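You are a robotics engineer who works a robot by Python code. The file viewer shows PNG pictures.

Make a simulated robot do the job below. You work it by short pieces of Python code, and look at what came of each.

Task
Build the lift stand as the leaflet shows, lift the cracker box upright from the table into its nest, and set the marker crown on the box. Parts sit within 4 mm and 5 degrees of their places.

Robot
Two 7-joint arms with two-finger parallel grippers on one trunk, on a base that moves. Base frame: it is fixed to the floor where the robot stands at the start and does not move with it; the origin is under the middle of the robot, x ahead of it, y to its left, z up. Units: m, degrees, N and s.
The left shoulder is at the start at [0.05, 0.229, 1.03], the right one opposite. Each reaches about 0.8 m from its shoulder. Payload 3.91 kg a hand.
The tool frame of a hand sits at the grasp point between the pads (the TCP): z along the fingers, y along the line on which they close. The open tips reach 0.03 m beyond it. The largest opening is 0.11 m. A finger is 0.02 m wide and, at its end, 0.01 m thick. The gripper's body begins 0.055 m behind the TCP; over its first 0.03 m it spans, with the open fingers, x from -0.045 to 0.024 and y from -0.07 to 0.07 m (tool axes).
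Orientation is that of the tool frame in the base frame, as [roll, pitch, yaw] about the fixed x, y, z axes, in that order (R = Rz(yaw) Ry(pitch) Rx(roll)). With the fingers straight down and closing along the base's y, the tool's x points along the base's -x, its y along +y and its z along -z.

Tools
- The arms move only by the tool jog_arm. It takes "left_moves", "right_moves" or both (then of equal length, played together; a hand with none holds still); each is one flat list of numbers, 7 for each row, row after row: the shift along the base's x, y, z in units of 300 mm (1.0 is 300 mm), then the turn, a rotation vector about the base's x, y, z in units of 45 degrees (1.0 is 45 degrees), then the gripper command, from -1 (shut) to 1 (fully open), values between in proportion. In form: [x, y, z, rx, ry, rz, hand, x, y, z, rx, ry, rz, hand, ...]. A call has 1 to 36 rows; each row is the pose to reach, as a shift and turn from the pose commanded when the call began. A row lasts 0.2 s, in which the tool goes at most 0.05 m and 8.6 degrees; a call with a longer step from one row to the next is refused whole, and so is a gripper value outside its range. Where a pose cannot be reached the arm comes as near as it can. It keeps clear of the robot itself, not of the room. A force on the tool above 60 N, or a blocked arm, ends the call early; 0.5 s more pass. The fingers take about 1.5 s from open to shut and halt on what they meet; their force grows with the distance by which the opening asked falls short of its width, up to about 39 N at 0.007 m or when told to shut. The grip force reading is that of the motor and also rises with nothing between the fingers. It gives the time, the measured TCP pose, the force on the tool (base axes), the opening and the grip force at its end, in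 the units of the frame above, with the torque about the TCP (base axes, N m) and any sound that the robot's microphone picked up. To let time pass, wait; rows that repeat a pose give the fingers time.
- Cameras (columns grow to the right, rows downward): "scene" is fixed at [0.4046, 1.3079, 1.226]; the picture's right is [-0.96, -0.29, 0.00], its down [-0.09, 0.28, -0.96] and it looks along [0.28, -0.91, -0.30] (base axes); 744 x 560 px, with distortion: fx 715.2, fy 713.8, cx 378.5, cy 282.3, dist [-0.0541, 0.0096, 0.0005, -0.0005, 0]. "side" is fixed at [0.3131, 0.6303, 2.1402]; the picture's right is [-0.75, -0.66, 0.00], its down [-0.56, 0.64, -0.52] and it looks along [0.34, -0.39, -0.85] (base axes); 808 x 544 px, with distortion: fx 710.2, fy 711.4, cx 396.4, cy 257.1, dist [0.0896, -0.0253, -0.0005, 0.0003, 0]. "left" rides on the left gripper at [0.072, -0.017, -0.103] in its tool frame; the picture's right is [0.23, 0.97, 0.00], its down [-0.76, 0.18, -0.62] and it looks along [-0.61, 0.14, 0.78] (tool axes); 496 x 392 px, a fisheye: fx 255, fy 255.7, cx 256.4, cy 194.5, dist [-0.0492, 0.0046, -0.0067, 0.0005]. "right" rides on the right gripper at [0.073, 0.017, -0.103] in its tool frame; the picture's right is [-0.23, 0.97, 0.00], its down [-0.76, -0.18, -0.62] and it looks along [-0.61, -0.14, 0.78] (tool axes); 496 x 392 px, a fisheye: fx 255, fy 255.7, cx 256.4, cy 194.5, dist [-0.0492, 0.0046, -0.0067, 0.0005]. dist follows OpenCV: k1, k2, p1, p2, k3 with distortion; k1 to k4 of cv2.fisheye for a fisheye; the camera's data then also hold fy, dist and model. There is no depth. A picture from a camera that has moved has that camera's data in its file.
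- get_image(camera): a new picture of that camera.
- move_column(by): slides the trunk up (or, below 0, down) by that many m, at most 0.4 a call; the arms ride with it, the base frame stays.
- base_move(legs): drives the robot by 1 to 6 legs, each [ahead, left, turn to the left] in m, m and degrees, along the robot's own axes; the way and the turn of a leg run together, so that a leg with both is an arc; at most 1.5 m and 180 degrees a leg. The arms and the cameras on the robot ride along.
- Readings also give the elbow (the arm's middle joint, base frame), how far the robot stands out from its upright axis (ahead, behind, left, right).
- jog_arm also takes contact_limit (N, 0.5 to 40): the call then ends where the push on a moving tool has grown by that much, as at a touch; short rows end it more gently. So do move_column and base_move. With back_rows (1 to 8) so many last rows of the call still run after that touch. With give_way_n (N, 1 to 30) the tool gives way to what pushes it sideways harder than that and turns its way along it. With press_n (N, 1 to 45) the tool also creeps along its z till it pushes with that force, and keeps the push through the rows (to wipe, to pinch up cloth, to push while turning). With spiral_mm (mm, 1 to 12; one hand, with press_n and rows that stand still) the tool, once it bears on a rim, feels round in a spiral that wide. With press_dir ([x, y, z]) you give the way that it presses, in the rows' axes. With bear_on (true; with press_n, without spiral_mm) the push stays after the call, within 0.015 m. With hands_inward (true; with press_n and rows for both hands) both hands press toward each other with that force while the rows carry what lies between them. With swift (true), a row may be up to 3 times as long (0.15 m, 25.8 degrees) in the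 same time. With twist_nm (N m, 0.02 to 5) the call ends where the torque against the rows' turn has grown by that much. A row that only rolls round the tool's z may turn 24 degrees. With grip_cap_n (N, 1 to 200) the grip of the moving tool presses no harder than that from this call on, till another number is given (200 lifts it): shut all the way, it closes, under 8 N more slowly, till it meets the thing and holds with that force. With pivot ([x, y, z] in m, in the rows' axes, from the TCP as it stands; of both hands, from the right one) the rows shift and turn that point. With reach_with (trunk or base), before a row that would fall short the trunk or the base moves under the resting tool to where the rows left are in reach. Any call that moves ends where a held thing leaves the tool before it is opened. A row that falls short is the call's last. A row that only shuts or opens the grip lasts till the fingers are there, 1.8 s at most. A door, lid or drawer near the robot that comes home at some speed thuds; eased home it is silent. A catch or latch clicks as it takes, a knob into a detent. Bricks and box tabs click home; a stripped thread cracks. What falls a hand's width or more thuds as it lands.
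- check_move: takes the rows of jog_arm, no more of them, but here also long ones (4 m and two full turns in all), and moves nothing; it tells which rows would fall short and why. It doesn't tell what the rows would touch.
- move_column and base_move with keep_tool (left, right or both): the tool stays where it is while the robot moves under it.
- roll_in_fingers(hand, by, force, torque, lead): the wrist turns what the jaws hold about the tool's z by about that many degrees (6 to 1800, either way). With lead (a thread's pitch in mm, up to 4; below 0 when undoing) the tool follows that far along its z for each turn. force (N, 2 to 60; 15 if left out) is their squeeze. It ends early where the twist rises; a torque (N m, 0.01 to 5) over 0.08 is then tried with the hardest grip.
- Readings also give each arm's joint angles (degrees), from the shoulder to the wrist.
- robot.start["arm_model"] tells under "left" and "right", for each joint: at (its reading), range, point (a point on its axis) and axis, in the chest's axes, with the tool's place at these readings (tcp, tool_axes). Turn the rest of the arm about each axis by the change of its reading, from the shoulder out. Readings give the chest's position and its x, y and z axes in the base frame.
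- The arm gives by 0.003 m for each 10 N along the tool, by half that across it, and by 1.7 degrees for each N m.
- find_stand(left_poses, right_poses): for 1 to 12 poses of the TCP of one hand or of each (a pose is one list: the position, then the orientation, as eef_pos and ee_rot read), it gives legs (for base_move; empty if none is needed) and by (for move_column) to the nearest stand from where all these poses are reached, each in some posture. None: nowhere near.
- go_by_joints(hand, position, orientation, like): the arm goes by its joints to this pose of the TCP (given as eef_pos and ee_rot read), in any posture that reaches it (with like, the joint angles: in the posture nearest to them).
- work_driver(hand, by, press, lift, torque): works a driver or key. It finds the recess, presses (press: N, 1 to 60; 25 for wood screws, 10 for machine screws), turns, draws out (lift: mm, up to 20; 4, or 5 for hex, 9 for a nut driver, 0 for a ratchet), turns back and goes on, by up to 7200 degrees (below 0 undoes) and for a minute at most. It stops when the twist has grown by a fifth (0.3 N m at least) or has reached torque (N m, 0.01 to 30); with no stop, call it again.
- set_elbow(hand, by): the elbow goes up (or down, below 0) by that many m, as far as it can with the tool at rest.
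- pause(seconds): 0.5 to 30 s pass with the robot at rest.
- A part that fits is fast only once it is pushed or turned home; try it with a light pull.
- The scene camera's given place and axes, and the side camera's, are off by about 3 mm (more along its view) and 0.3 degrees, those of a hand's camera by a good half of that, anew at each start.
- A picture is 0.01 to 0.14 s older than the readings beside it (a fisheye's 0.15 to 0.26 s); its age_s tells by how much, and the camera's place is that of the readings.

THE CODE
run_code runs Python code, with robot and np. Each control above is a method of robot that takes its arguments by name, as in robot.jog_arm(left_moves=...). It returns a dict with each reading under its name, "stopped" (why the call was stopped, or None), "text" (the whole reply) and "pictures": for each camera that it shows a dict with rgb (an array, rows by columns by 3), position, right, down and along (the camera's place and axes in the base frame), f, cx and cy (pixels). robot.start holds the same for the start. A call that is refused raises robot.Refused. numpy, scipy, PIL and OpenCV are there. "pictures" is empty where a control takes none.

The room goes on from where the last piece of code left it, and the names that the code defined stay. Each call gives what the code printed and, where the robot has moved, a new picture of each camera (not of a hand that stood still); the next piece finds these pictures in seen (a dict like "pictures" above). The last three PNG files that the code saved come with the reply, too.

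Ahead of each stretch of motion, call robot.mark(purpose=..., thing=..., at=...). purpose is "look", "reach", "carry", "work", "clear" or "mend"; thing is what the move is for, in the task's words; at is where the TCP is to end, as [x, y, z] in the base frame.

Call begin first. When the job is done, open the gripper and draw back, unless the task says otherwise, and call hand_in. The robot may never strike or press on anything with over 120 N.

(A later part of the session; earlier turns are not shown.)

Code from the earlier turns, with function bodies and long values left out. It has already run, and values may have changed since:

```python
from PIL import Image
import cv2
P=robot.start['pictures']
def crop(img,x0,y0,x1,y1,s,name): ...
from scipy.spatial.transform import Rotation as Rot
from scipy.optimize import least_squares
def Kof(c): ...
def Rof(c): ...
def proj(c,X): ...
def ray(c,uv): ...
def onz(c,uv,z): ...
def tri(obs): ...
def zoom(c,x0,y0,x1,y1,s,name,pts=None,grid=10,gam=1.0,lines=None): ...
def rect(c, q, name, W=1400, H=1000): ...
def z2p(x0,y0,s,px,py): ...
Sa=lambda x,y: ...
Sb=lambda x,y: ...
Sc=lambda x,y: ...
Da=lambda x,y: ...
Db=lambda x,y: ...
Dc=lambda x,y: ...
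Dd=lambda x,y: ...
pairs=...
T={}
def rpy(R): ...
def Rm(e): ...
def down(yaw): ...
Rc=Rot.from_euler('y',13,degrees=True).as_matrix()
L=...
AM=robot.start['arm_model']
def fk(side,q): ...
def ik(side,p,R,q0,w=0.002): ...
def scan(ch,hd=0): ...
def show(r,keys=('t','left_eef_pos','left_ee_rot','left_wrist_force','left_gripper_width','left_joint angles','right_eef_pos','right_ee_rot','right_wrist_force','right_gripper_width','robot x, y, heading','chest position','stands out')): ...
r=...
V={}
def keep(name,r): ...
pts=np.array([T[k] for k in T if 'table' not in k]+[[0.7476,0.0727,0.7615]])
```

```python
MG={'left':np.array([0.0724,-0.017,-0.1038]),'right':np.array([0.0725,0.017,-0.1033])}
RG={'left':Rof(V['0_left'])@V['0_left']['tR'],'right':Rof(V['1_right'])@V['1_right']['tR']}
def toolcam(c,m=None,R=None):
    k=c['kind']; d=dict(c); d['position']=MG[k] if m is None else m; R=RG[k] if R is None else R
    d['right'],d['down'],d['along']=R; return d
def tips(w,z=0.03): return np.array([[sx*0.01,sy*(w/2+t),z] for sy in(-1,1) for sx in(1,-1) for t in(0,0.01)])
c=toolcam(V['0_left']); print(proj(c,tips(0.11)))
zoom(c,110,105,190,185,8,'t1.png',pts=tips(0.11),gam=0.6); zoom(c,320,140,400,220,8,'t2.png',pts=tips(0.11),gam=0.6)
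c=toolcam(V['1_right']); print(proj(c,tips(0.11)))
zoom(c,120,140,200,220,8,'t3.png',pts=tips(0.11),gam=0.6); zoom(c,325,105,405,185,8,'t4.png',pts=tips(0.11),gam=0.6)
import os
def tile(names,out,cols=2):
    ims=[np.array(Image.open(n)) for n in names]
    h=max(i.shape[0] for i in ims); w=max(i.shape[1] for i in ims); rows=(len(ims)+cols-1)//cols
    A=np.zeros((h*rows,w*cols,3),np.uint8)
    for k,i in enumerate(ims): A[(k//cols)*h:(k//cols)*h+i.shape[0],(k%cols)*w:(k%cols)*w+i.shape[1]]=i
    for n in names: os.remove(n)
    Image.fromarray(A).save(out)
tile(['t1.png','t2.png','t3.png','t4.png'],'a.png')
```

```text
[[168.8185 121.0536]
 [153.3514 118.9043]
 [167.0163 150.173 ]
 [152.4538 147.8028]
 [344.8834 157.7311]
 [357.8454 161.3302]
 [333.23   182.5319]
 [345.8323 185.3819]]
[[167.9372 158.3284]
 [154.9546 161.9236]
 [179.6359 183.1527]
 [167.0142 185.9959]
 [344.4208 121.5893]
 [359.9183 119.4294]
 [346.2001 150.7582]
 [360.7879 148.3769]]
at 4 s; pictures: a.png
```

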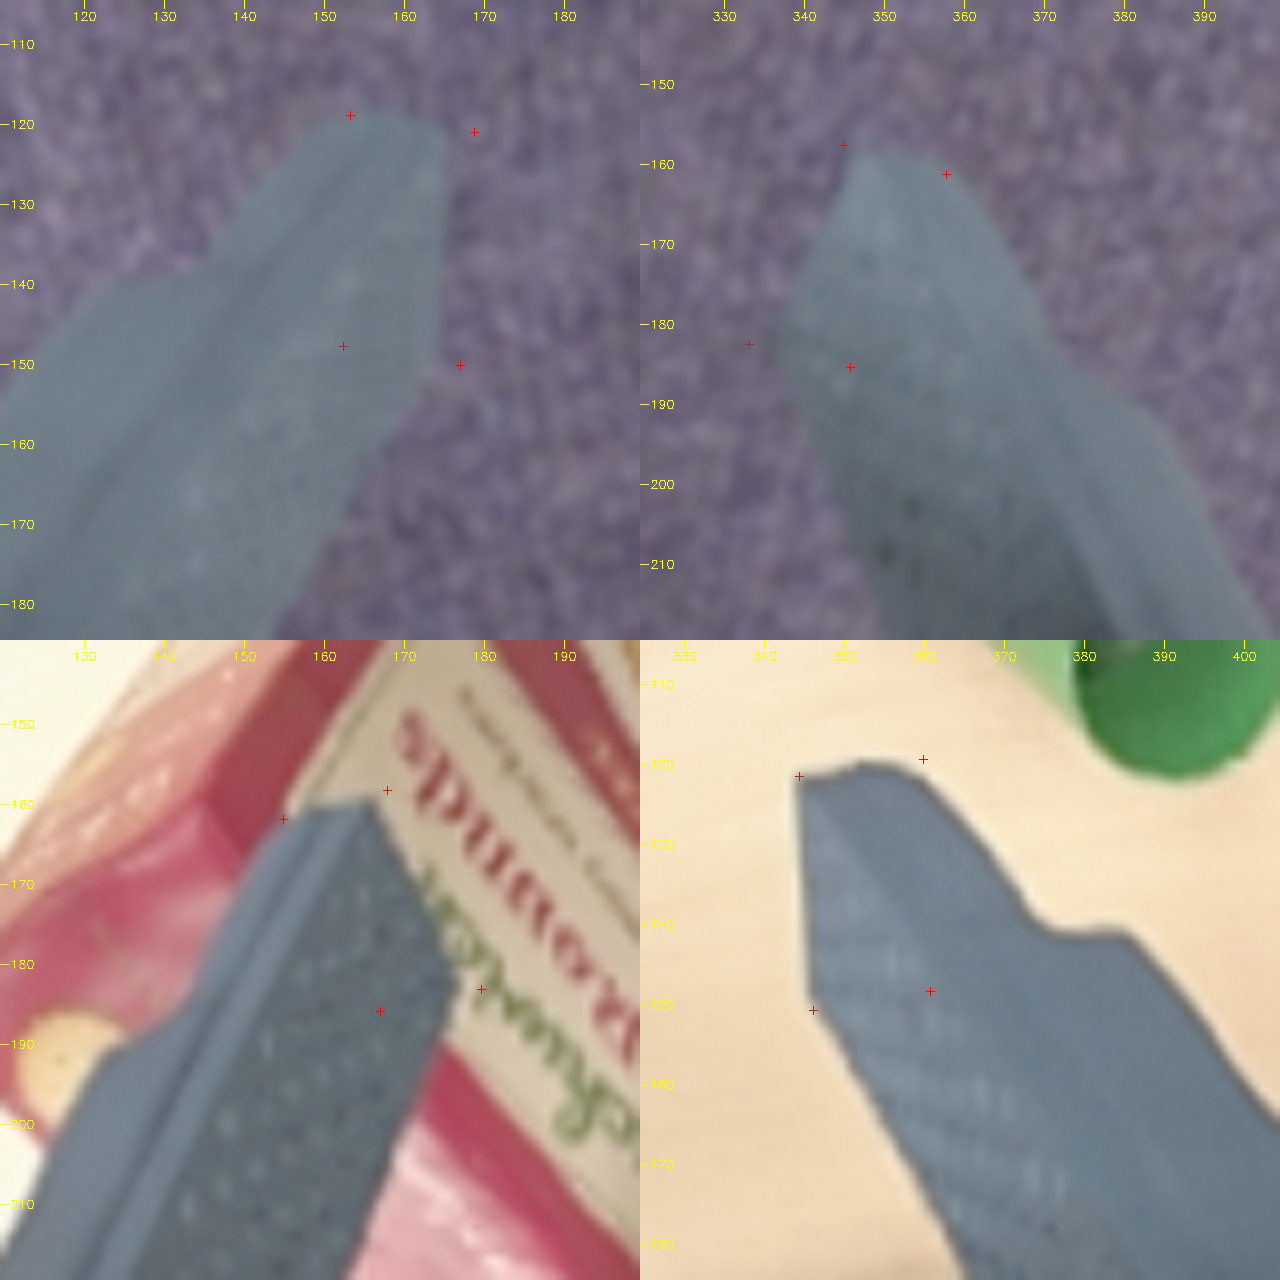

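```python
OBS=[]  # (view, landmark, uv, sigma)
for k,(a,b) in pairs.items():
    sg=0.35 if ('hole' in k or 'ball' in k or ' sh' in k) else 0.8
    if 'tip' in k: continue
    OBS.append(('0_scene',k,np.array(a,float),sg)); OBS.append(('0_side',k,np.array(b,float),sg))
OBS.append(('0_side','plate hole far-left',Db(279,637),0.3)); T['plate hole far-left']=np.array([0.7476,0.0727,0.7615])
def add(view,x0,y0,s,d,sg=0.5):
    for k,p in d.items():
        OBS.append((view,k,z2p(x0,y0,s,p[0],p[1]),p[2] if len(p)>2 else sg))
add('1_left',0,10,5,{'post1 sh':(601,306),'post2 sh':(385,302),'post3 sh':(222,309),'plate hole far-left':(125,403),'nest hole nr':(471,463),'nest hole nl':(832,525),'table NL':(1090,100,1.),'cloth FL':(48,708,1.),'leaf BR':(148,865,1.),'nest wall FR':(400,706,1.),'cup top':(129,614)})
add('1_right',220,0,5,{'plate hole far-right':(291,335),'plate hole far-left':(732,263),'cup top':(865,535),'nest hole nr':(1214,346),'ball NR':(1240,759),'ball FR':(1207,845),'ball FL':(1354,787),'cloth FL':(336,797,.8),'board NR':(996,42,1.),'leaf BR':(545,968,1.)})
add('1_right',90,70,6,{'cloth NL':(612,120),'box front bot R':(618,158),'box front top R':(335,540,1.5),'box back top R':(121,696,1.5),'box front bot L':(897,590,1.5)},0.8)
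# finger corners in the tool frame: (kind, sx, sy, width, uv)
FO=[('left',1,-1,.11,z2p(110,105,8,447,140)),('left',-1,-1,.11,z2p(110,105,8,438,345)),('left',1,1,.11,z2p(320,140,8,857-640,150)),('left',-1,1,.11,z2p(320,140,8,776-640,330)),
    ('right',1,-1,.11,z2p(120,140,8,372,797-640)),('right',-1,-1,.11,z2p(120,140,8,460,985-640)),('right',1,1,.11,z2p(325,105,8,795-640,778-640)),('right',-1,1,.11,z2p(325,105,8,809-640,1003-640))]
SAMEZ=[(['plate hole far-right','plate hole far-left','plate hole near'],0.0001),(['post1 sh','post2 sh','post3 sh'],0.0001),(['nest hole nl','nest hole nr'],0.0002),(['table NL','table FL','table NR','table FR','cloth FL','cloth NL'],0.0015),(['nest wall NL','nest wall FL','nest wall FR','nest wall NR'],0.0003)]
EXTRA=[]
def mkcam(c,pos,R):
    d=dict(c); d['position']=pos; d['right'],d['down'],d['along']=R; return d
def rv(v): return Rot.from_rotvec(v).as_matrix()
def tcpest(c):
    k=c['kind']; R2=Rof(c).T@RG[k]
    R=rv(0.7*Rot.from_matrix(R2@c['tR'].T).as_rotvec())@c['tR']
    return 0.5*(c['tp']+c['position']-R@MG[k]),R
def BA(verbose=True):
    global CAM,L,MT,RT,TCP,FG
    lm=sorted({o[1] for o in OBS}); hv=sorted({o[0] for o in OBS if V[o[0]]['kind'] in('left','right')})
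    kinds=['scene','side','left','right']
    L0=dict(T); L0.update(globals().get('L',{}) if isinstance(globals().get('L'),dict) else {})
    x0=np.r_[np.zeros(24+3+6*len(hv)),np.concatenate([L0[k] for k in lm])*1000]
    est={v:tcpest(V[v]) for v in hv}
    byv={}
    for o in OBS: byv.setdefault(o[0],[]).append(o)
    def unpack(x):
        cam={};mt={};rt={};tc={}
        for i,k in enumerate(kinds):
            e=x[6*i:6*i+6]/1000
            if i<2: cam[k]=mkcam(P[k],P[k]['position']+e[:3],Rof(P[k])@rv(e[3:]).T)
            else: mt[k]=MG[k]+e[:3]; rt[k]=RG[k]@rv(e[3:]).T
        for j,v in enumerate(hv):
            e=x[27+6*j:33+6*j]/1000; p,R=est[v]; p=p+e[:3]; R=rv(e[3:])@R; k=V[v]['kind']
            tc[v]=(p,R); cam[v]=mkcam(V[v],p+R@mt[k],rt[k]@R.T)
        Lm=dict(zip(lm,x[27+6*len(hv):].reshape(-1,3)/1000))
        return cam,mt,rt,tc,Lm,x[24:27]/1000
    def res(x,detail=False):
        cam,mt,rt,tc,Lm,fg=unpack(x); out=[]; det=[]
        for v,os_ in byv.items():
            c=cam[v] if v in cam else cam[V[v]['kind']]
            e=proj(c,[Lm[o[1]] for o in os_])-np.array([o[2] for o in os_])
            out.append((e/np.array([o[3] for o in os_])[:,None]).ravel()); det+=[(v,o[1],ee,o[3]) for o,ee in zip(os_,e)]
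        for k,sx,sy,w,uv in FO:
            e=proj(mkcam(P[k],mt[k],rt[k]),[sx*(0.01+fg[0]),sy*(w/2+fg[1]),0.03+fg[2]])[0]-uv; out.append(e/0.5); det.append((k,f'finger{sx}{sy}',e,0.5))
        if detail: return det
        out+= [x[0:3]/3,x[3:6]/4.,x[6:9]/3,x[9:12]/4.,x[12:15]/2,x[15:18]/2.5,x[18:21]/2,x[21:24]/2.5,x[24:27]/np.array([.7,.7,.7])]
        for j in range(len(hv)): out+=[x[27+6*j:30+6*j]/0.6,x[30+6*j:33+6*j]/1.0]
        for ks,sg in SAMEZ:
            z=np.array([Lm[k][2] for k in ks if k in Lm]); out.append((z-z.mean())/sg)
        for f in EXTRA: out.append(np.atleast_1d(f(Lm,tc,cam)))
        return np.concatenate(out)
    s=least_squares(res,x0,loss='soft_l1',f_scale=2.0,max_nfev=25)
    CAM,MT,RT,TCP,L,FG=unpack(s.x)
    cov=np.linalg.pinv(s.jac.T@s.jac); sd=np.sqrt(np.diag(cov))
    if verbose:
        for i,k in enumerate(kinds): print(k,s.x[6*i:6*i+6].round(1),'sd',sd[6*i:6*i+6].round(1))
        print('finger',s.x[24:27].round(2),'cost',round(s.cost,1))
        for v,k,e,sg in res(s.x,True):
            if np.abs(e).max()>2*sg: print('  big',v,k,e.round(1))
    global SD; SD=dict(zip(lm,sd[27+6*len(hv):].reshape(-1,3)))
L=None
BA()
for k in L: print(k,L[k],SD[k].round(1))
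```

```text
scene [ 6.1 -1.5 -1.   2.   3.2  2.9] sd [2.1 2.1 2.1 1.4 2.1 1.6]
side [ 0.4 -0.5  0.4  1.4 -0.   2.7] sd [2.4 2.4 2.3 1.7 1.8 1.6]
left [-1.4  0.4  1.6 -1.4  0.4  2.7] sd [0.7 0.4 1.1 2.  2.2 1.8]
right [ 0.2  1.  -0.7 -0.8 -1.8  1.8] sd [0.7 0.4 1.1 2.1 2.3 1.8]
finger [-0.79  0.96 -0.13] cost 32.4
  big 0_side table NL [-1.2  2. ]
  big 1_left table NL [-4.1 -0.4]
ball FL [0.9786 0.4158 0.7806] [1.4 1.1 1.9]
ball FR [0.9873 0.2938 0.7884] [1.4 1.1 1.8]
ball NL [0.9465 0.4322 0.8098] [1.4 1.1 1.8]
ball NR [0.9463 0.3058 0.787 ] [1.3 1.1 1.8]
board NL [0.6723 0.442  0.7414] [1.5 1.9 2.4]
board NR [0.6661 0.2031 0.74  ] [1.4 1.6 2.2]
box back top L [ 0.9365 -0.2246  0.9469] [2.3 3.2 2.8]
box back top R [ 0.7845 -0.2617  0.946 ] [1.9 2.9 2.8]
box front bot L [ 0.9246 -0.1706  0.7387] [2.2 2.5 3. ]
box front bot R [ 0.7719 -0.2085  0.7382] [1.6 2.  3. ]
box front top L [ 0.925  -0.1738  0.9413] [2.2 3.  2.8]
box front top R [ 0.7712 -0.2085  0.9409] [1.7 2.4 2.7]
cloth FL [ 0.9295 -0.0831  0.7353] [1.8 1.6 2.3]
cloth NL [ 0.7628 -0.2069  0.7347] [1.5 1.8 2.4]
crown FLtop [0.9843 0.4488 0.7578] [2.  1.9 2.5]
crown NLbot [0.9156 0.4428 0.7515] [1.9 1.9 2.5]
crown NRbot [0.9264 0.2746 0.7546] [2.  2.2 2.6]
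cup top [0.8339 0.0984 0.7899] [1.3 1.1 1.9]
leaf BL [1.0377 0.4051 0.7386] [2.2 2.1 2.6]
leaf BR [ 1.0239 -0.0118  0.7385] [2.1 1.8 2.5]
leaf TL [1.1854 0.4011 1.0022] [2.4 1.9 2.2]
leaf TR [ 1.171  -0.0195  1.0012] [2.7 2.8 2.7]
nest hole nl [0.7859 0.4286 0.7611] [1.1 0.9 1.7]
nest hole nr [0.7753 0.2891 0.7611] [1.1 1.  1.7]
nest wall FL [0.8719 0.4381 0.7887] [1.7 1.6 1.9]
nest wall FR [0.8586 0.2654 0.7887] [1.6 1.7 1.9]
nest wall NL [0.7988 0.4452 0.7887] [1.5 1.6 1.9]
nest wall NR [0.7859 0.2708 0.7887] [1.6 1.8 1.9]
plate hole far-left [0.7508 0.0734 0.7563] [1.1 0.9 1.8]
plate hole far-right [ 0.7572 -0.0665  0.7563] [1.2 1.  1.8]
plate hole near [ 0.6581 -0.0005  0.7563] [1.2 1.2 1.8]
post1 sh [0.6956 0.3917 0.8534] [1.  0.9 1.6]
post2 sh [0.6935 0.3219 0.8534] [1.  1.  1.6]
post3 sh [0.6913 0.2519 0.8534] [1.  1.1 1.6]
table FL [1.2416 0.459  0.7346] [2.6 1.9 2.4]
table FR [ 1.2059 -0.7405  0.7348] [3.3 4.4 2.6]
table NL [0.6444 0.4765 0.7338] [1.4 2.2 2.2]
table NR [ 0.6066 -0.7169  0.7344] [2.3 4.  2.6]
at 4 s; pictures: none, as the robot has not moved
```

```python
from scipy.interpolate import CubicSpline, PchipInterpolator
from scipy.spatial.transform import Slerp
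CMD={'left':[TCP['1_left'][0].copy(),TCP['1_left'][1].copy(),1.0],'right':[TCP['1_right'][0].copy(),TCP['1_right'][1].copy(),1.0]}
def gw(w): return float(np.clip(w/0.055-1,-1,1))
def dense(side,wps,rad=0.04):
    # polyline with rounded corners; wps: (p,R,g); returns dense p, rotvec(from the start, unwrapped), g, arc
    p0,R0,g0=CMD[side]; Ps=[np.array(p0)];Rs=[R0];Gs=[g0]
    for p,R,g in wps:
        Ps.append(np.array(p,float) if p is not None else Ps[-1]); Rs.append(R if R is not None else Rs[-1]); Gs.append(g if g is not None else Gs[-1])
    seg=[max(np.linalg.norm(Ps[i+1]-Ps[i]),np.degrees(Rot.from_matrix(Rs[i+1]@Rs[i].T).magnitude())*0.05/8.6,1e-4) for i in range(len(Ps)-1)]
    s=np.r_[0,np.cumsum(seg)]; u=np.linspace(0,s[-1],600)
    X=np.stack([np.interp(u,s,np.array(Ps)[:,k]) for k in range(3)],1)
    Q=Slerp(s,Rot.from_matrix(np.array(Rs)))(u).as_quat()
    for i in range(1,len(Q)):
        if Q[i]@Q[i-1]<0: Q[i]=-Q[i]
    Y=np.c_[X,Q]; du=u[1]-u[0]; h=int(min(rad,min(seg[0],seg[-1])*0.8)/du)
    if h>1 and len(seg)>1:
        Z=np.r_[2*Y[0]-Y[h:0:-1],Y,2*Y[-1]-Y[-2:-h-2:-1]]; k=np.hanning(2*h+1); k/=k.sum()
        Y=np.stack([np.convolve(Z[:,j],k,'valid') for j in range(7)],1)
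    G=np.interp(u,s,Gs); Rr=Rot.from_quat(Y[:,3:])
    d=np.maximum(np.linalg.norm(np.diff(Y[:,:3],axis=0),axis=1),np.degrees((Rr[1:]*Rr[:-1].inv()).magnitude())*0.05/8.6)
    return Y[:,:3],Rr,G,np.r_[0,np.cumsum(d+1e-9)]
def prof(n,ramp=3):
    v=np.ones(n); r=min(ramp,n//2)
    for i in range(r): v[i]=v[n-1-i]=(i+1)/(r+1)
    return np.cumsum(v)/v.sum()
def nrows(length,step,ramp=3):
    n=1
    while np.max(np.diff(np.r_[0,prof(n,ramp)]))*length>step: n+=1
    return n
def rows_for(side,D,n,ramp=3):
    X,Rr,G,a=D; p0,R0,_=CMD[side]; t=prof(n,ramp)*a[-1]; t[-1]=a[-1]
    Pp=np.stack([np.interp(t,a,X[:,k]) for k in range(3)],1); Rs=Slerp(a,Rr)(np.minimum(t,a[-1])); g=np.interp(t,a,G)
    w=(Rs*Rot.from_matrix(R0).inv()).as_rotvec(degrees=True)
    for i in range(1,n):
        if np.linalg.norm(w[i]-w[i-1])>90: m=np.linalg.norm(w[i]); w[i]=w[i]/m*(m-360)
    return np.c_[(Pp-p0)/0.3,w/45,g],Pp,Rs
def go(left=None,right=None,step=0.04,check=False,hold=0,rad=0.04,ramp=3,quiet=False,**kw):
    global r
    D={s:dense(s,w,rad) for s,w in(('left',left),('right',right)) if w}
    n=max(nrows(d[3][-1],step,ramp) for d in D.values()); args={}; ends={}
    for s,d in D.items():
        rw,Pp,Rs=rows_for(s,d,n,ramp); rw=np.r_[rw,np.repeat(rw[-1:],hold,0)]
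        args[s+'_moves']=[float(x) for x in rw.ravel()]; ends[s]=[Pp[-1],Rs[-1].as_matrix(),float(rw[-1,6])]
    if check:
        print(n,'rows;',robot.check_move(**args)['text']); return
    r=robot.jog_arm(**args,**kw)
    for s in D:
        if r['stopped'] is None: CMD[s]=ends[s]
        else: CMD[s]=[np.array(r[s+'_eef_pos']),Rm(r[s+'_ee_rot']),ends[s][2]]
    if not quiet: rep(r,D.keys())
    return r
def rep(r,sides):
    print('t',r['t'],'stopped:',r['stopped'],'chest',r.get('chest position'))
    for s in sides: print(' ',s,r[s+'_eef_pos'],r[s+'_ee_rot'],'cmd',CMD[s][0].round(4),'F',r[s+'_wrist_force'],'M',r[s+'_moment'],'w',r[s+'_gripper_width'],r[s+'_gripper_force'],'q',r[s+'_joint angles'],'elb',r[s+'_elbow'])
    known=('t:','left_','right_','trunk travel','robot x','stands out','chest ')
    for ln in r['text'].split('\n'):
        if not ln.startswith(known): print('  >',ln)
p3=L['post3 sh'].copy()
wl=[([p3[0],0.33,0.97],down(180),gw(0.07)),([p3[0],p3[1],0.925],down(180),gw(0.052))]
wr=[([0.78,-0.37,1.03],down(193),1.0)]
go(left=wl,right=wr,check=True)
```

```text
11 rows; every row is in reach
at 4 s; pictures: scene, side
```

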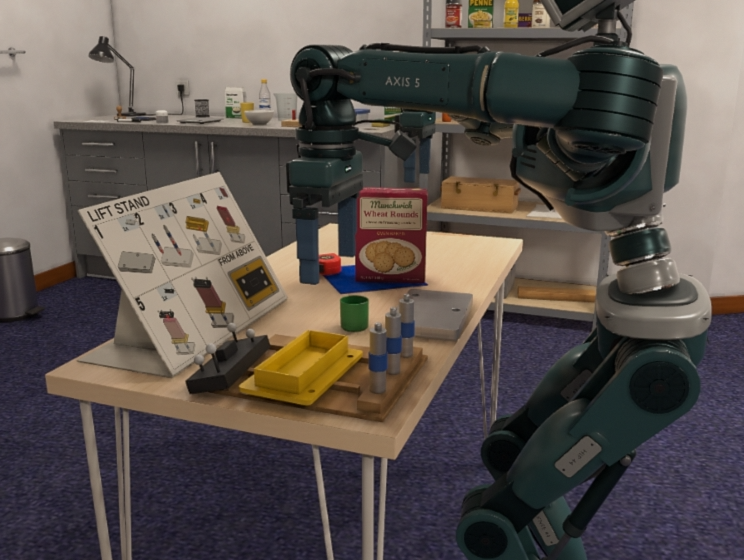

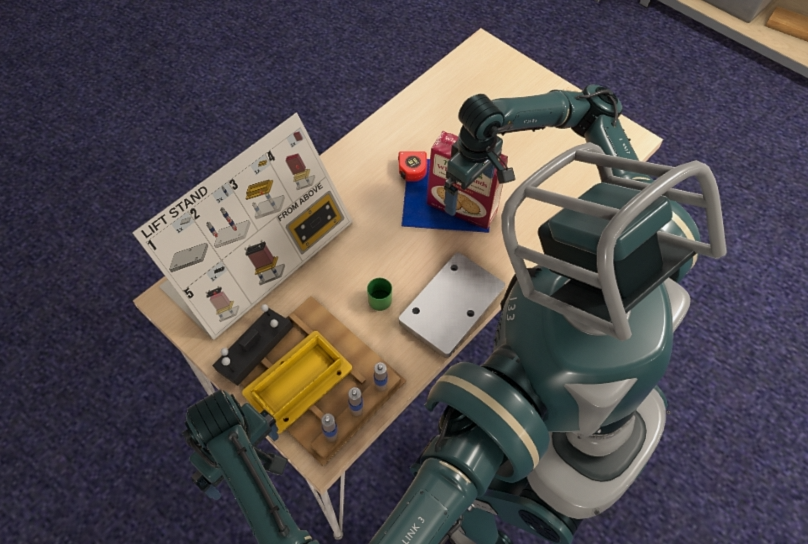

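```python
robot.mark(purpose='reach',thing='first post of the lift stand',at=[float(p3[0]),float(p3[1]),0.925])
go(left=wl,right=wr)
```

```text
t 6.9 stopped: None chest [0.3835, 0.0806, 1.1292]
  left [0.6905, 0.2526, 0.9272] [179.9, 0.2, -179.9] cmd [0.6913 0.2519 0.925 ] F [0.7, -0.1, 0.4] M [0.0, -0.02, -0.01] w 0.0521 0.1 q [66.3, 51.6, -67.9, 137.0, 82.1, -102.8, 81.9] elb [0.6245, 0.5384, 1.0513]
  right [0.7786, -0.3705, 1.0307] [180.0, 0.0, -167.0] cmd [ 0.78 -0.37  1.03] F [-0.5, -0.1, 1.0] M [-0.05, 0.0, 0.02] w 0.1101 0.1 q [84.9, 80.3, -67.4, 100.8, -87.5, 107.3, -172.4] elb [0.5061, -0.4522, 1.1295]
  > left joints allow a turn about the tool's z of: [250.0, -90.0]
  > right joints allow a turn about the tool's z of: [340.0, 0.0]
at 7 s; pictures: scene, right, left, side
```

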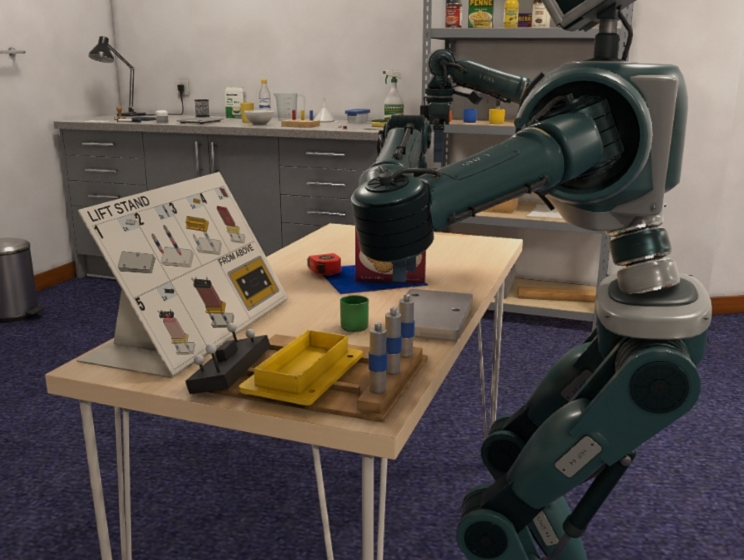

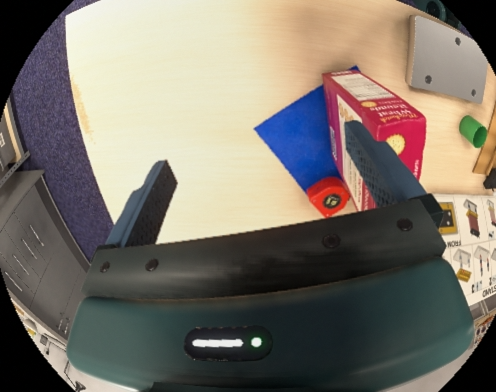

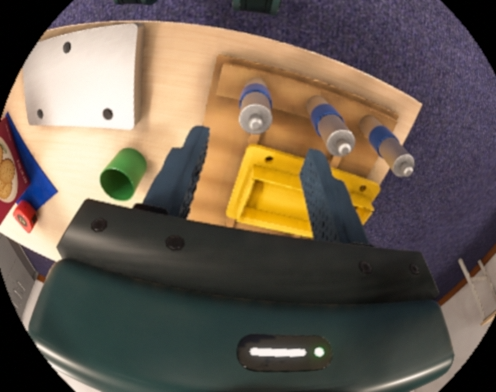

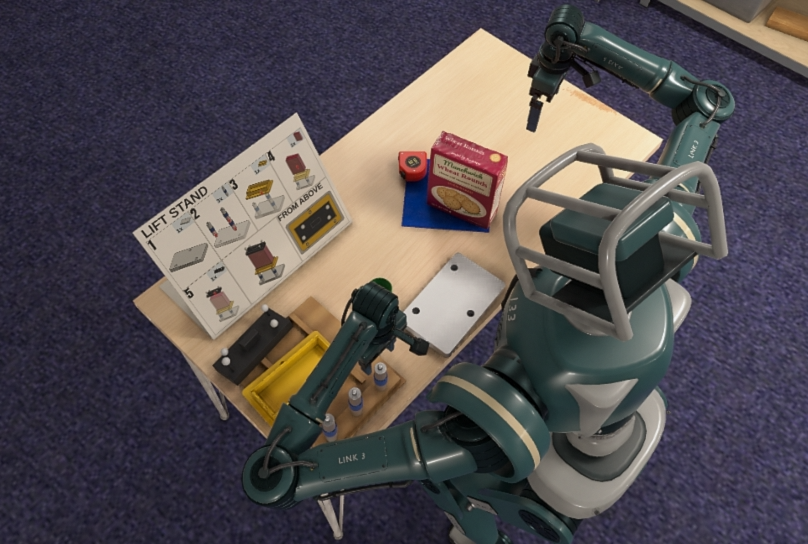

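```python
keep('2',r)
def camnow(v):
    c=V[v]; k=c['kind']
    if k in('scene','side'): d=dict(CAM[k]); d['rgb']=c['rgb']; return d
    if v in CAM: return CAM[v]
    p,R=tcpest(c); return mkcam(c,p+R@MT[k],RT[k]@R.T)
LP=lambda:np.array(list(L.values()))
c=camnow('2_left')
zoom(c,200,50,430,210,6,'a.png',pts=LP())
zoom(c,10,10,180,220,6,'b.png',pts=LP())
zoom(camnow('2_right'),240,0,496,230,5,'c.png',pts=LP())
```

```text
at 7 s; pictures: a.png, b.png, c.png
```

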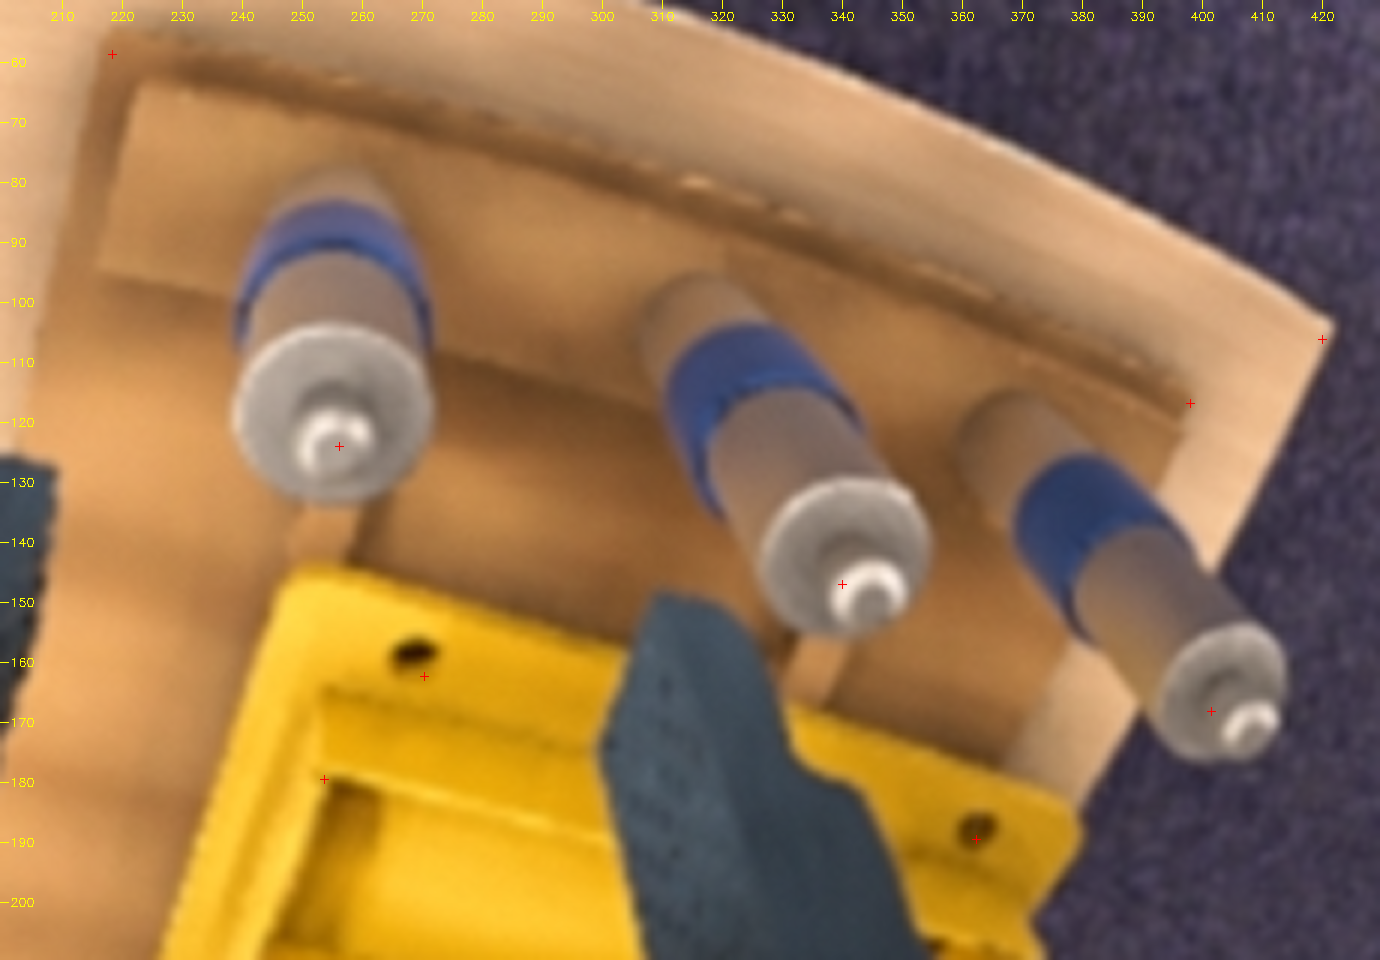

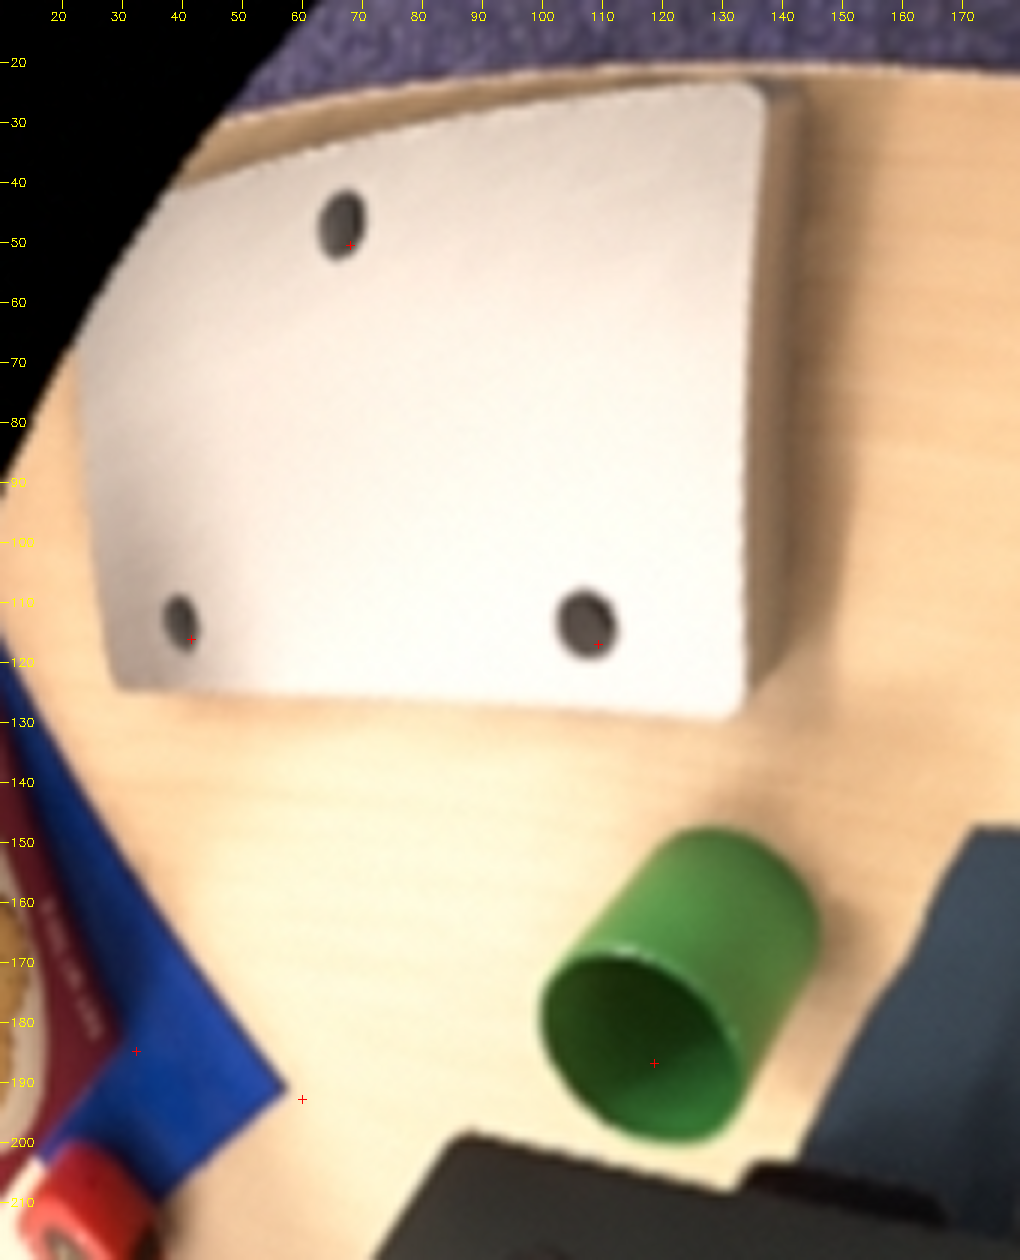

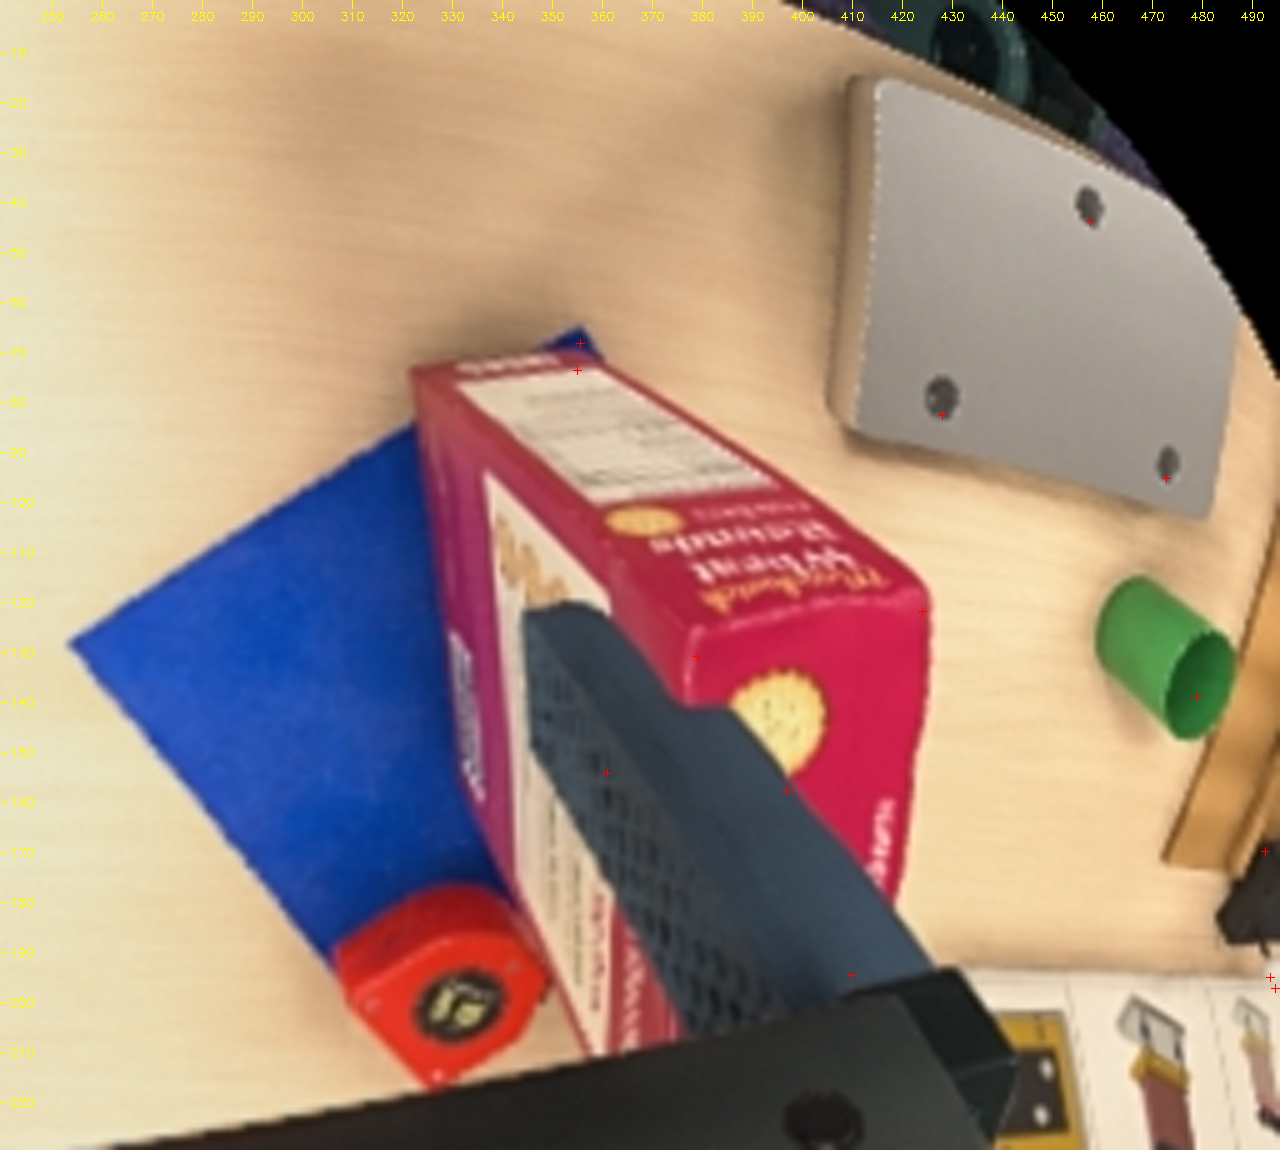

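```python
for k in('left','right'):
    for i in range(2):
        g=robot.get_image(camera=k); c=g['pictures'][k]
        sh=cv2.phaseCorrelate(cv2.cvtColor(V['2_'+k]['rgb'],cv2.COLOR_RGB2GRAY)[10:130].astype(np.float32),cv2.cvtColor(c['rgb'],cv2.COLOR_RGB2GRAY)[10:130].astype(np.float32))
        print(k,c['position'],c['along'],c['age_s'],V['2_'+k]['position'],V['2_'+k]['along'],sh)
print(g['text'])
```

```text
left [0.6175 0.2342 1.0303] [ 0.6092  0.1421 -0.7802] 0.171 [0.6175 0.2342 1.0303] [ 0.6092  0.1421 -0.7802] ((0.0028535981150525913, 0.01452343948468382), 0.9643721295674642)
left [0.6175 0.2342 1.0303] [ 0.6092  0.1421 -0.7802] 0.171 [0.6175 0.2342 1.0303] [ 0.6092  0.1421 -0.7802] ((-0.008830652769376002, -0.004194956659517857), 0.9649584515889486)
right [ 0.7048 -0.3702  1.1344] [ 0.6227  0.0003 -0.7825] 0.193 [ 0.7048 -0.3702  1.1344] [ 0.6227  0.0003 -0.7825] ((0.002003717313669995, -0.006162519504954389), 0.9977226531982422)
right [ 0.7048 -0.3702  1.1344] [ 0.6227  0.0003 -0.7825] 0.193 [ 0.7048 -0.3702  1.1344] [ 0.6227  0.0003 -0.7825] ((-0.0011825945611292354, 0.0008061739056515194), 0.9975595352808635)
taken
at 7 s; pictures: none, as the robot has not moved
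```

```python
from scipy.ndimage import map_coordinates, gaussian_filter
def lin(img): return (img.astype(np.float32)/255)**2.0
def edges(c,pts,nrm,rng=3.0,sign=0,w=None):
    # pts: px, nrm: unit px normals; returns offsets and strengths
    im=lin(c['rgb']); t=np.arange(-rng-1,rng+1.01,0.1)
    Q=pts[:,None,:]+nrm[:,None,:]*t[None,:,None]
    pr=np.stack([map_coordinates(im[...,k],[Q[...,1],Q[...,0]],order=3,mode='nearest') for k in range(3)],-1)
    pr=gaussian_filter(pr,(0,4,0)); g=np.gradient(pr,axis=1)*10
    m=(sign*(g@(np.ones(3)/3 if w is None else np.array(w)))) if sign else np.linalg.norm(g,axis=2)
    m[:,:10]=-1; m[:,-10:]=-1; i=m.argmax(1)
    return t[i],m.max(1)
def circ(C,rad,n=48,a0=0,a1=360,R=np.eye(3)):
    a=np.radians(np.linspace(a0,a1,n,endpoint=False)); return C+rad*np.c_[np.cos(a),np.sin(a),0*a]@R.T
def fitcirc(c,uv0,z,rad,sign=0,rng=2.5,fixr=False,a0=0,a1=360,w=None):
    C=onz(c,uv0,z)
    for it in range(3):
        p=proj(c,circ(C,rad,48,a0,a1)); n=proj(c,circ(C,rad*1.01,48,a0,a1))-p
        tg=proj(c,circ(C,rad,48,a0+.5,a1+.5))-p; tg/=np.linalg.norm(tg,axis=1,keepdims=True); nn=np.c_[tg[:,1],-tg[:,0]]; nn*=np.sign((nn*n).sum(1))[:,None]
        o,m=edges(c,p,nn,rng if it==0 else 1.5,sign,w); E=p+nn*o[:,None]; wt=np.clip(m/np.median(m),0,1)
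        def f(x):
            q=proj(c,circ(np.r_[x[:2]/1000,z],(rad if fixr else x[2]/1000),48,a0,a1)); return ((q-E)*nn).sum(1)*wt
        s=least_squares(f,np.r_[C[:2],rad]*1000,loss='soft_l1',f_scale=0.3); C=np.r_[s.x[:2]/1000,z]
        if not fixr: rad=s.x[2]/1000
    return proj(c,C)[0],C,rad,np.std(s.fun)
def setobs(v,k,uv,sg):
    global OBS
    OBS=[o for o in OBS if not(o[0]==v and o[1]==k)]; OBS.append((v,k,np.array(uv,float),sg))
add('2_left',200,50,6,{'post3 sh':(333,412),'post2 sh':(845,555),'post1 sh':(1219,692),'nest hole nr':(413,656),'nest hole nl':(977,831),'table NL':(1336,322,1.5),'board NR':(103,28,1.5)})
add('2_left',10,10,6,{'plate hole near':(342,225),'plate hole far-left':(587,624),'plate hole far-right':(181,623),'cup top':(641,1048),'cloth FL':(290,1087,.8),'box front bot L':(125,1038,1.)})
add('2_right',240,0,5,{'plate hole near':(1089,206),'plate hole far-left':(1168,464),'plate hole far-right':(941,397),'cup top':(1199,685),'cloth NL':(582,326,.8),'box back top R':(690,632,1.5),'box front top R':(930,592,1.5),'box front bot R':(580,352,1.)})
RAD={'plate hole':(0.0075,1),'post':(0.012,0),'nest hole':(0.005,1),'cup top':(0.025,0)}
def refine(v,names=None,sg=0.25):
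    c=camnow(v)
    for o in list(OBS):
        if o[0]!=v or (names and o[1] not in names): continue
        for key,(rad,sign) in RAD.items():
            if o[1].startswith(key) and key!='cup top':
                uv,C,rd,sd=fitcirc(c,o[2],L[o[1]][2],rad,sign)
                print(v,o[1],(uv-o[2]).round(2),C,round(rd*1000,2),round(sd,2))
                if np.abs(uv-o[2]).max()<1.0 and sd<0.4: setobs(v,o[1],uv,sg)
for v in('2_left','2_right','1_left','1_right','0_side'): refine(v)
```

```text
2_left post3 sh [-0.07  0.7 ] [0.6875 0.2503 0.8534] 12.26 0.26
2_left post2 sh [0.08 0.58] [0.6897 0.3208 0.8534] 12.19 0.39
2_left post1 sh [0.39 0.2 ] [0.6921 0.3917 0.8534] 12.37 0.58
2_left nest hole nr [ 0.07 -0.37] [0.7705 0.2857 0.7611] 4.42 0.4
2_left nest hole nl [-0.07 -0.24] [0.7832 0.4272 0.7611] 5.56 0.12
2_left plate hole near [-0.12 -0.02] [ 0.6531 -0.0038  0.7563] 8.39 0.09
2_left plate hole far-left [-0.14  0.11] [0.7465 0.0702 0.7563] 8.49 0.08
2_left plate hole far-right [ 0.02 -0.01] [ 0.7525 -0.0703  0.7563] 8.31 0.1
2_right plate hole near [0.08 0.01] [ 0.652  -0.0018  0.7563] 8.29 0.16
2_right plate hole far-left [-0.05 -0.1 ] [0.7445 0.0723 0.7563] 8.01 0.17
2_right plate hole far-right [0.11 0.07] [ 0.7507 -0.0681  0.7563] 8.38 0.13
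1_left post1 sh [-0.35  0.46] [0.6963 0.391  0.8534] 11.78 0.18
1_left post2 sh [-0.39 -0.  ] [0.694  0.321  0.8534] 11.87 0.17
1_left post3 sh [-0.05 -0.14] [0.6917 0.2521 0.8534] 11.7 0.58
1_left plate hole far-left [-0.11 -0.01] [0.7506 0.0732 0.7563] 8.1 0.07
1_left nest hole nr [0.01 0.15] [0.7758 0.2883 0.7611] 5.31 0.13
1_left nest hole nl [-0.11  0.17] [0.7856 0.4281 0.7611] 4.38 0.18
1_right plate hole far-right [-0.04  0.26] [ 0.7569 -0.0668  0.7563] 8.65 0.14
1_right plate hole far-left [-0.12  0.  ] [0.7506 0.0731 0.7563] 8.3 0.15
1_right nest hole nr [-0.08  0.11] [0.7757 0.288  0.7611] 5.37 0.14
0_side plate hole far-right [0.01 0.11] [ 0.7571 -0.0662  0.7563] 8.53 0.07
0_side plate hole near [0.04 0.07] [ 0.658  -0.0004  0.7563] 8.59 0.07
0_side post1 sh [0.02 0.05] [0.6956 0.392  0.8534] 11.87 0.24
0_side post2 sh [-0.08  0.  ] [0.6933 0.3221 0.8534] 11.88 0.28
0_side post3 sh [0.5  0.56] [0.6895 0.2521 0.8534] 10.56 0.71
0_side nest hole nl [0.03 0.09] [0.7857 0.429  0.7611] 4.83 0.18
0_side nest hole nr [ 0.1  -0.18] [0.7753 0.2891 0.7611] 5.23 0.16
0_side plate hole far-left [-0.06 -0.05] [0.7512 0.0734 0.7563] 8.59 0.09
at 7 s; pictures: none, as the robot has not moved
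```

```python
LOOSE={'1_left','1_right'}
def BA(verbose=True,nfev=25):
    global CAM,L,MT,RT,TCP,FG,SD
    lm=sorted({o[1] for o in OBS}); hv=sorted({o[0] for o in OBS if V[o[0]]['kind'] in('left','right')})
    kinds=['scene','side','left','right']
    L0=dict(T); L0.update(L or {})
    x0=np.r_[np.zeros(24+3+6*len(hv)),np.concatenate([L0[k] for k in lm])*1000]
    est={v:tcpest(V[v]) for v in hv}
    byv={}
    for o in OBS: byv.setdefault(o[0],[]).append(o)
    UV={v:np.array([o[2] for o in os_]) for v,os_ in byv.items()}; SG={v:np.array([o[3] for o in os_])[:,None] for v,os_ in byv.items()}
    def unpack(x):
        cam={};mt={};rt={};tc={}
        for i,k in enumerate(kinds):
            e=x[6*i:6*i+6]/1000
            if i<2: cam[k]=mkcam(P[k],P[k]['position']+e[:3],Rof(P[k])@rv(e[3:]).T)
            else: mt[k]=MG[k]+e[:3]; rt[k]=RG[k]@rv(e[3:]).T
        for j,v in enumerate(hv):
            e=x[27+6*j:33+6*j]/1000; p,R=est[v]; p=p+e[:3]; R=rv(e[3:])@R; k=V[v]['kind']
            tc[v]=(p,R); cam[v]=mkcam(V[v],p+R@mt[k],rt[k]@R.T)
        Lm=dict(zip(lm,x[27+6*len(hv):].reshape(-1,3)/1000))
        return cam,mt,rt,tc,Lm,x[24:27]/1000
    def res(x,detail=False):
        cam,mt,rt,tc,Lm,fg=unpack(x); out=[]; det=[]
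        for v,os_ in byv.items():
            c=cam[v] if v in cam else cam[V[v]['kind']]
            X=[(tc[v][0]+tc[v][1]@Lm[o[1]]) if o[1].startswith('@') else Lm[o[1]] for o in os_]
            e=proj(c,X)-UV[v]
            out.append((e/SG[v]).ravel())
            if detail: det+=[(v,o[1],ee,o[3]) for o,ee in zip(os_,e)]
        for k in('left','right'):
            F=[f for f in FO if f[0]==k]
            e=proj(mkcam(P[k],mt[k],rt[k]),[[sx*(0.01+fg[0]),sy*(w/2+fg[1]),0.03+fg[2]] for _,sx,sy,w,uv in F])-np.array([f[4] for f in F]); out.append(e.ravel()/0.6)
            if detail: det+=[(k,f'finger{f[1:4]}',ee,0.6) for f,ee in zip(F,e)]
        if detail: return det
        out+= [x[0:3]/3,x[3:6]/4.,x[6:9]/3,x[9:12]/4.,x[12:15]/2,x[15:18]/2.5,x[18:21]/2,x[21:24]/2.5,x[24:27]/np.array([.7,.7,.7])]
        for j,v in enumerate(hv):
            m=10 if v in LOOSE else 1; out+=[x[27+6*j:30+6*j]/0.6/m,x[30+6*j:33+6*j]/1.0/m]
        for ks,sg in SAMEZ:
            z=np.array([Lm[k][2] for k in ks if k in Lm]); out.append((z-z.mean())/sg)
        for f in EXTRA: out.append(np.atleast_1d(f(Lm,tc,cam)))
        return np.concatenate(out)
    s=least_squares(res,x0,loss='soft_l1',f_scale=2.0,max_nfev=nfev,ftol=1e-4)
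    CAM,MT,RT,TCP,L,FG=unpack(s.x)
    cov=np.linalg.pinv(s.jac.T@s.jac); sd=np.sqrt(np.diag(cov))
    if verbose:
        for i,k in enumerate(kinds): print(k,s.x[6*i:6*i+6].round(1),'sd',sd[6*i:6*i+6].round(1))
        print('finger',s.x[24:27].round(2),'cost',round(s.cost,1))
        for j,v in enumerate(hv): print(v,s.x[27+6*j:33+6*j].round(1))
        for v,k,e,sg in res(s.x,True):
            if np.abs(e).max()>2*sg: print('  big',v,k,e.round(1))
    SD=dict(zip(lm,sd[27+6*len(hv):].reshape(-1,3)))
FO+=[('left',1,-1,.0521,z2p(200,50,6,58,467)),('left',1,1,.0521,z2p(200,50,6,657,592)),('left',-1,1,.0521,z2p(200,50,6,598,748))]
import time; t0=time.time(); BA(); print(time.time()-t0)
for k in L:
    if k.startswith(('post','plate','nest','table N','cloth')): print(k,L[k],SD[k].round(1))
```

```text
scene [ 2.5 -4.7  0.7 -0.   4.1  0.6] sd [1.9 2.6 2.  1.3 2.1 1.5]
side [-2.2  0.2  2.2 -1.   2.   0.3] sd [2.4 2.3 2.5 1.6 1.9 1.5]
left [ 0.7 -0.3 -1.4 -0.4  0.2  1.8] sd [0.8 0.4 1.3 1.7 2.  1.6]
right [ 3.   1.9 -4.7  0.2 -2.4  2.7] sd [0.8 0.5 1.4 1.8 2.4 1.8]
finger [-0.34  3.21  0.79] cost 65.6
1_left [-5.6 -1.1 -0.8 -2.7 -2.3 -2.8]
1_right [-4.8 -2.1  1.1 -2.6  0.2 -2. ]
2_left [-0.3  0.2 -0.2  0.   0.1 -0.1]
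2_right [ 0.4 -0.   0.1  0.1 -0.4 -0.5]
  big 0_side table NL [-1.6  2.7]
  big 1_left table NL [-3.5 -0.6]
  big 2_left nest hole nr [0.1 0.6]
  big left finger(1, -1, 0.11) [-0.1 -1.3]
  big left finger(1, 1, 0.11) [1.3 0.1]
  big left finger(1, -1, 0.0521) [2.7 0.7]
  big left finger(1, 1, 0.0521) [-1.8 -0.3]
  big left finger(-1, 1, 0.0521) [-1.6 -0.9]
2.6387157440185547
cloth FL [ 0.9212 -0.0858  0.7406] [1.7 1.5 2.1]
cloth NL [ 0.7545 -0.2085  0.7406] [1.4 1.2 2.1]
nest hole nl [0.7791 0.4254 0.7652] [1.1 0.9 1.6]
nest hole nr [0.7683 0.2853 0.765 ] [1.1 0.7 1.6]
nest wall FL [0.8649 0.4346 0.7928] [1.7 1.7 1.8]
nest wall FR [0.8514 0.2621 0.7928] [1.6 1.7 1.8]
nest wall NL [0.7919 0.4418 0.7929] [1.5 1.6 1.8]
nest wall NR [0.7789 0.2676 0.7928] [1.6 1.8 1.8]
plate hole far-left [0.7432 0.0707 0.7612] [1.1 0.7 1.6]
plate hole far-right [ 0.7492 -0.069   0.7612] [1.1 0.8 1.6]
plate hole near [ 0.6505 -0.0029  0.7612] [1.  0.8 1.6]
post1 sh [0.6889 0.3891 0.8578] [1.  0.8 1.5]
post2 sh [0.6865 0.3194 0.8578] [1.  0.7 1.5]
post3 sh [0.6844 0.2495 0.8578] [0.9 0.6 1.5]
table NL [0.6373 0.4747 0.7391] [1.4 1.9 2. ]
table NR [ 0.5977 -0.7196  0.74  ] [2.3 3.8 2.4]
at 7 s; pictures: none, as the robot has not moved
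```

```python
for k,sx,sy,w,uv in FO:
    print(k,sx,sy,w,onz(toolcam(V['0_'+k]),uv,0.03)*1000)
c=toolcam(V['2_left']); c['rgb']=robot.get_image(camera='left')['pictures']['left']['rgb']
ln=[[[sx*.01,sy*.026,-0.04],[sx*.01,sy*.026,0.03]] for sx in(1,-1) for sy in(1,-1)]
zoom(c,130,110,380,260,5,'a.png',pts=tips(0.0521),gam=0.5,lines=ln)
c=toolcam(V['2_right'])
ln=[[[sx*.01,sy*.055,-0.04],[sx*.01,sy*.055,0.03]] for sx in(1,-1) for sy in(1,-1)]
zoom(c,90,110,440,260,4,'b.png',pts=tips(0.11),gam=0.5,lines=ln)
```

```text
left 1 -1 0.11 [  9.0317 -57.0842  30.    ]
left -1 -1 0.11 [ -8.5321 -56.8848  30.    ]
left 1 1 0.11 [ 9.9396 56.3823 30.    ]
left -1 1 0.11 [-8.1066 56.7446 30.    ]
right 1 -1 0.11 [  9.7621 -56.5136  30.    ]
right -1 -1 0.11 [ -9.1999 -56.6374  30.    ]
right 1 1 0.11 [ 9.9016 54.6872 30.    ]
right -1 1 0.11 [-9.3486 54.6837 30.    ]
left 1 -1 0.0521 [ 10.0611 -30.3413  30.    ]
left 1 1 0.0521 [10.1385 29.9931 30.    ]
left -1 1 0.0521 [-9.3496 30.1004 30.    ]
at 7 s; pictures: a.png, b.png
```

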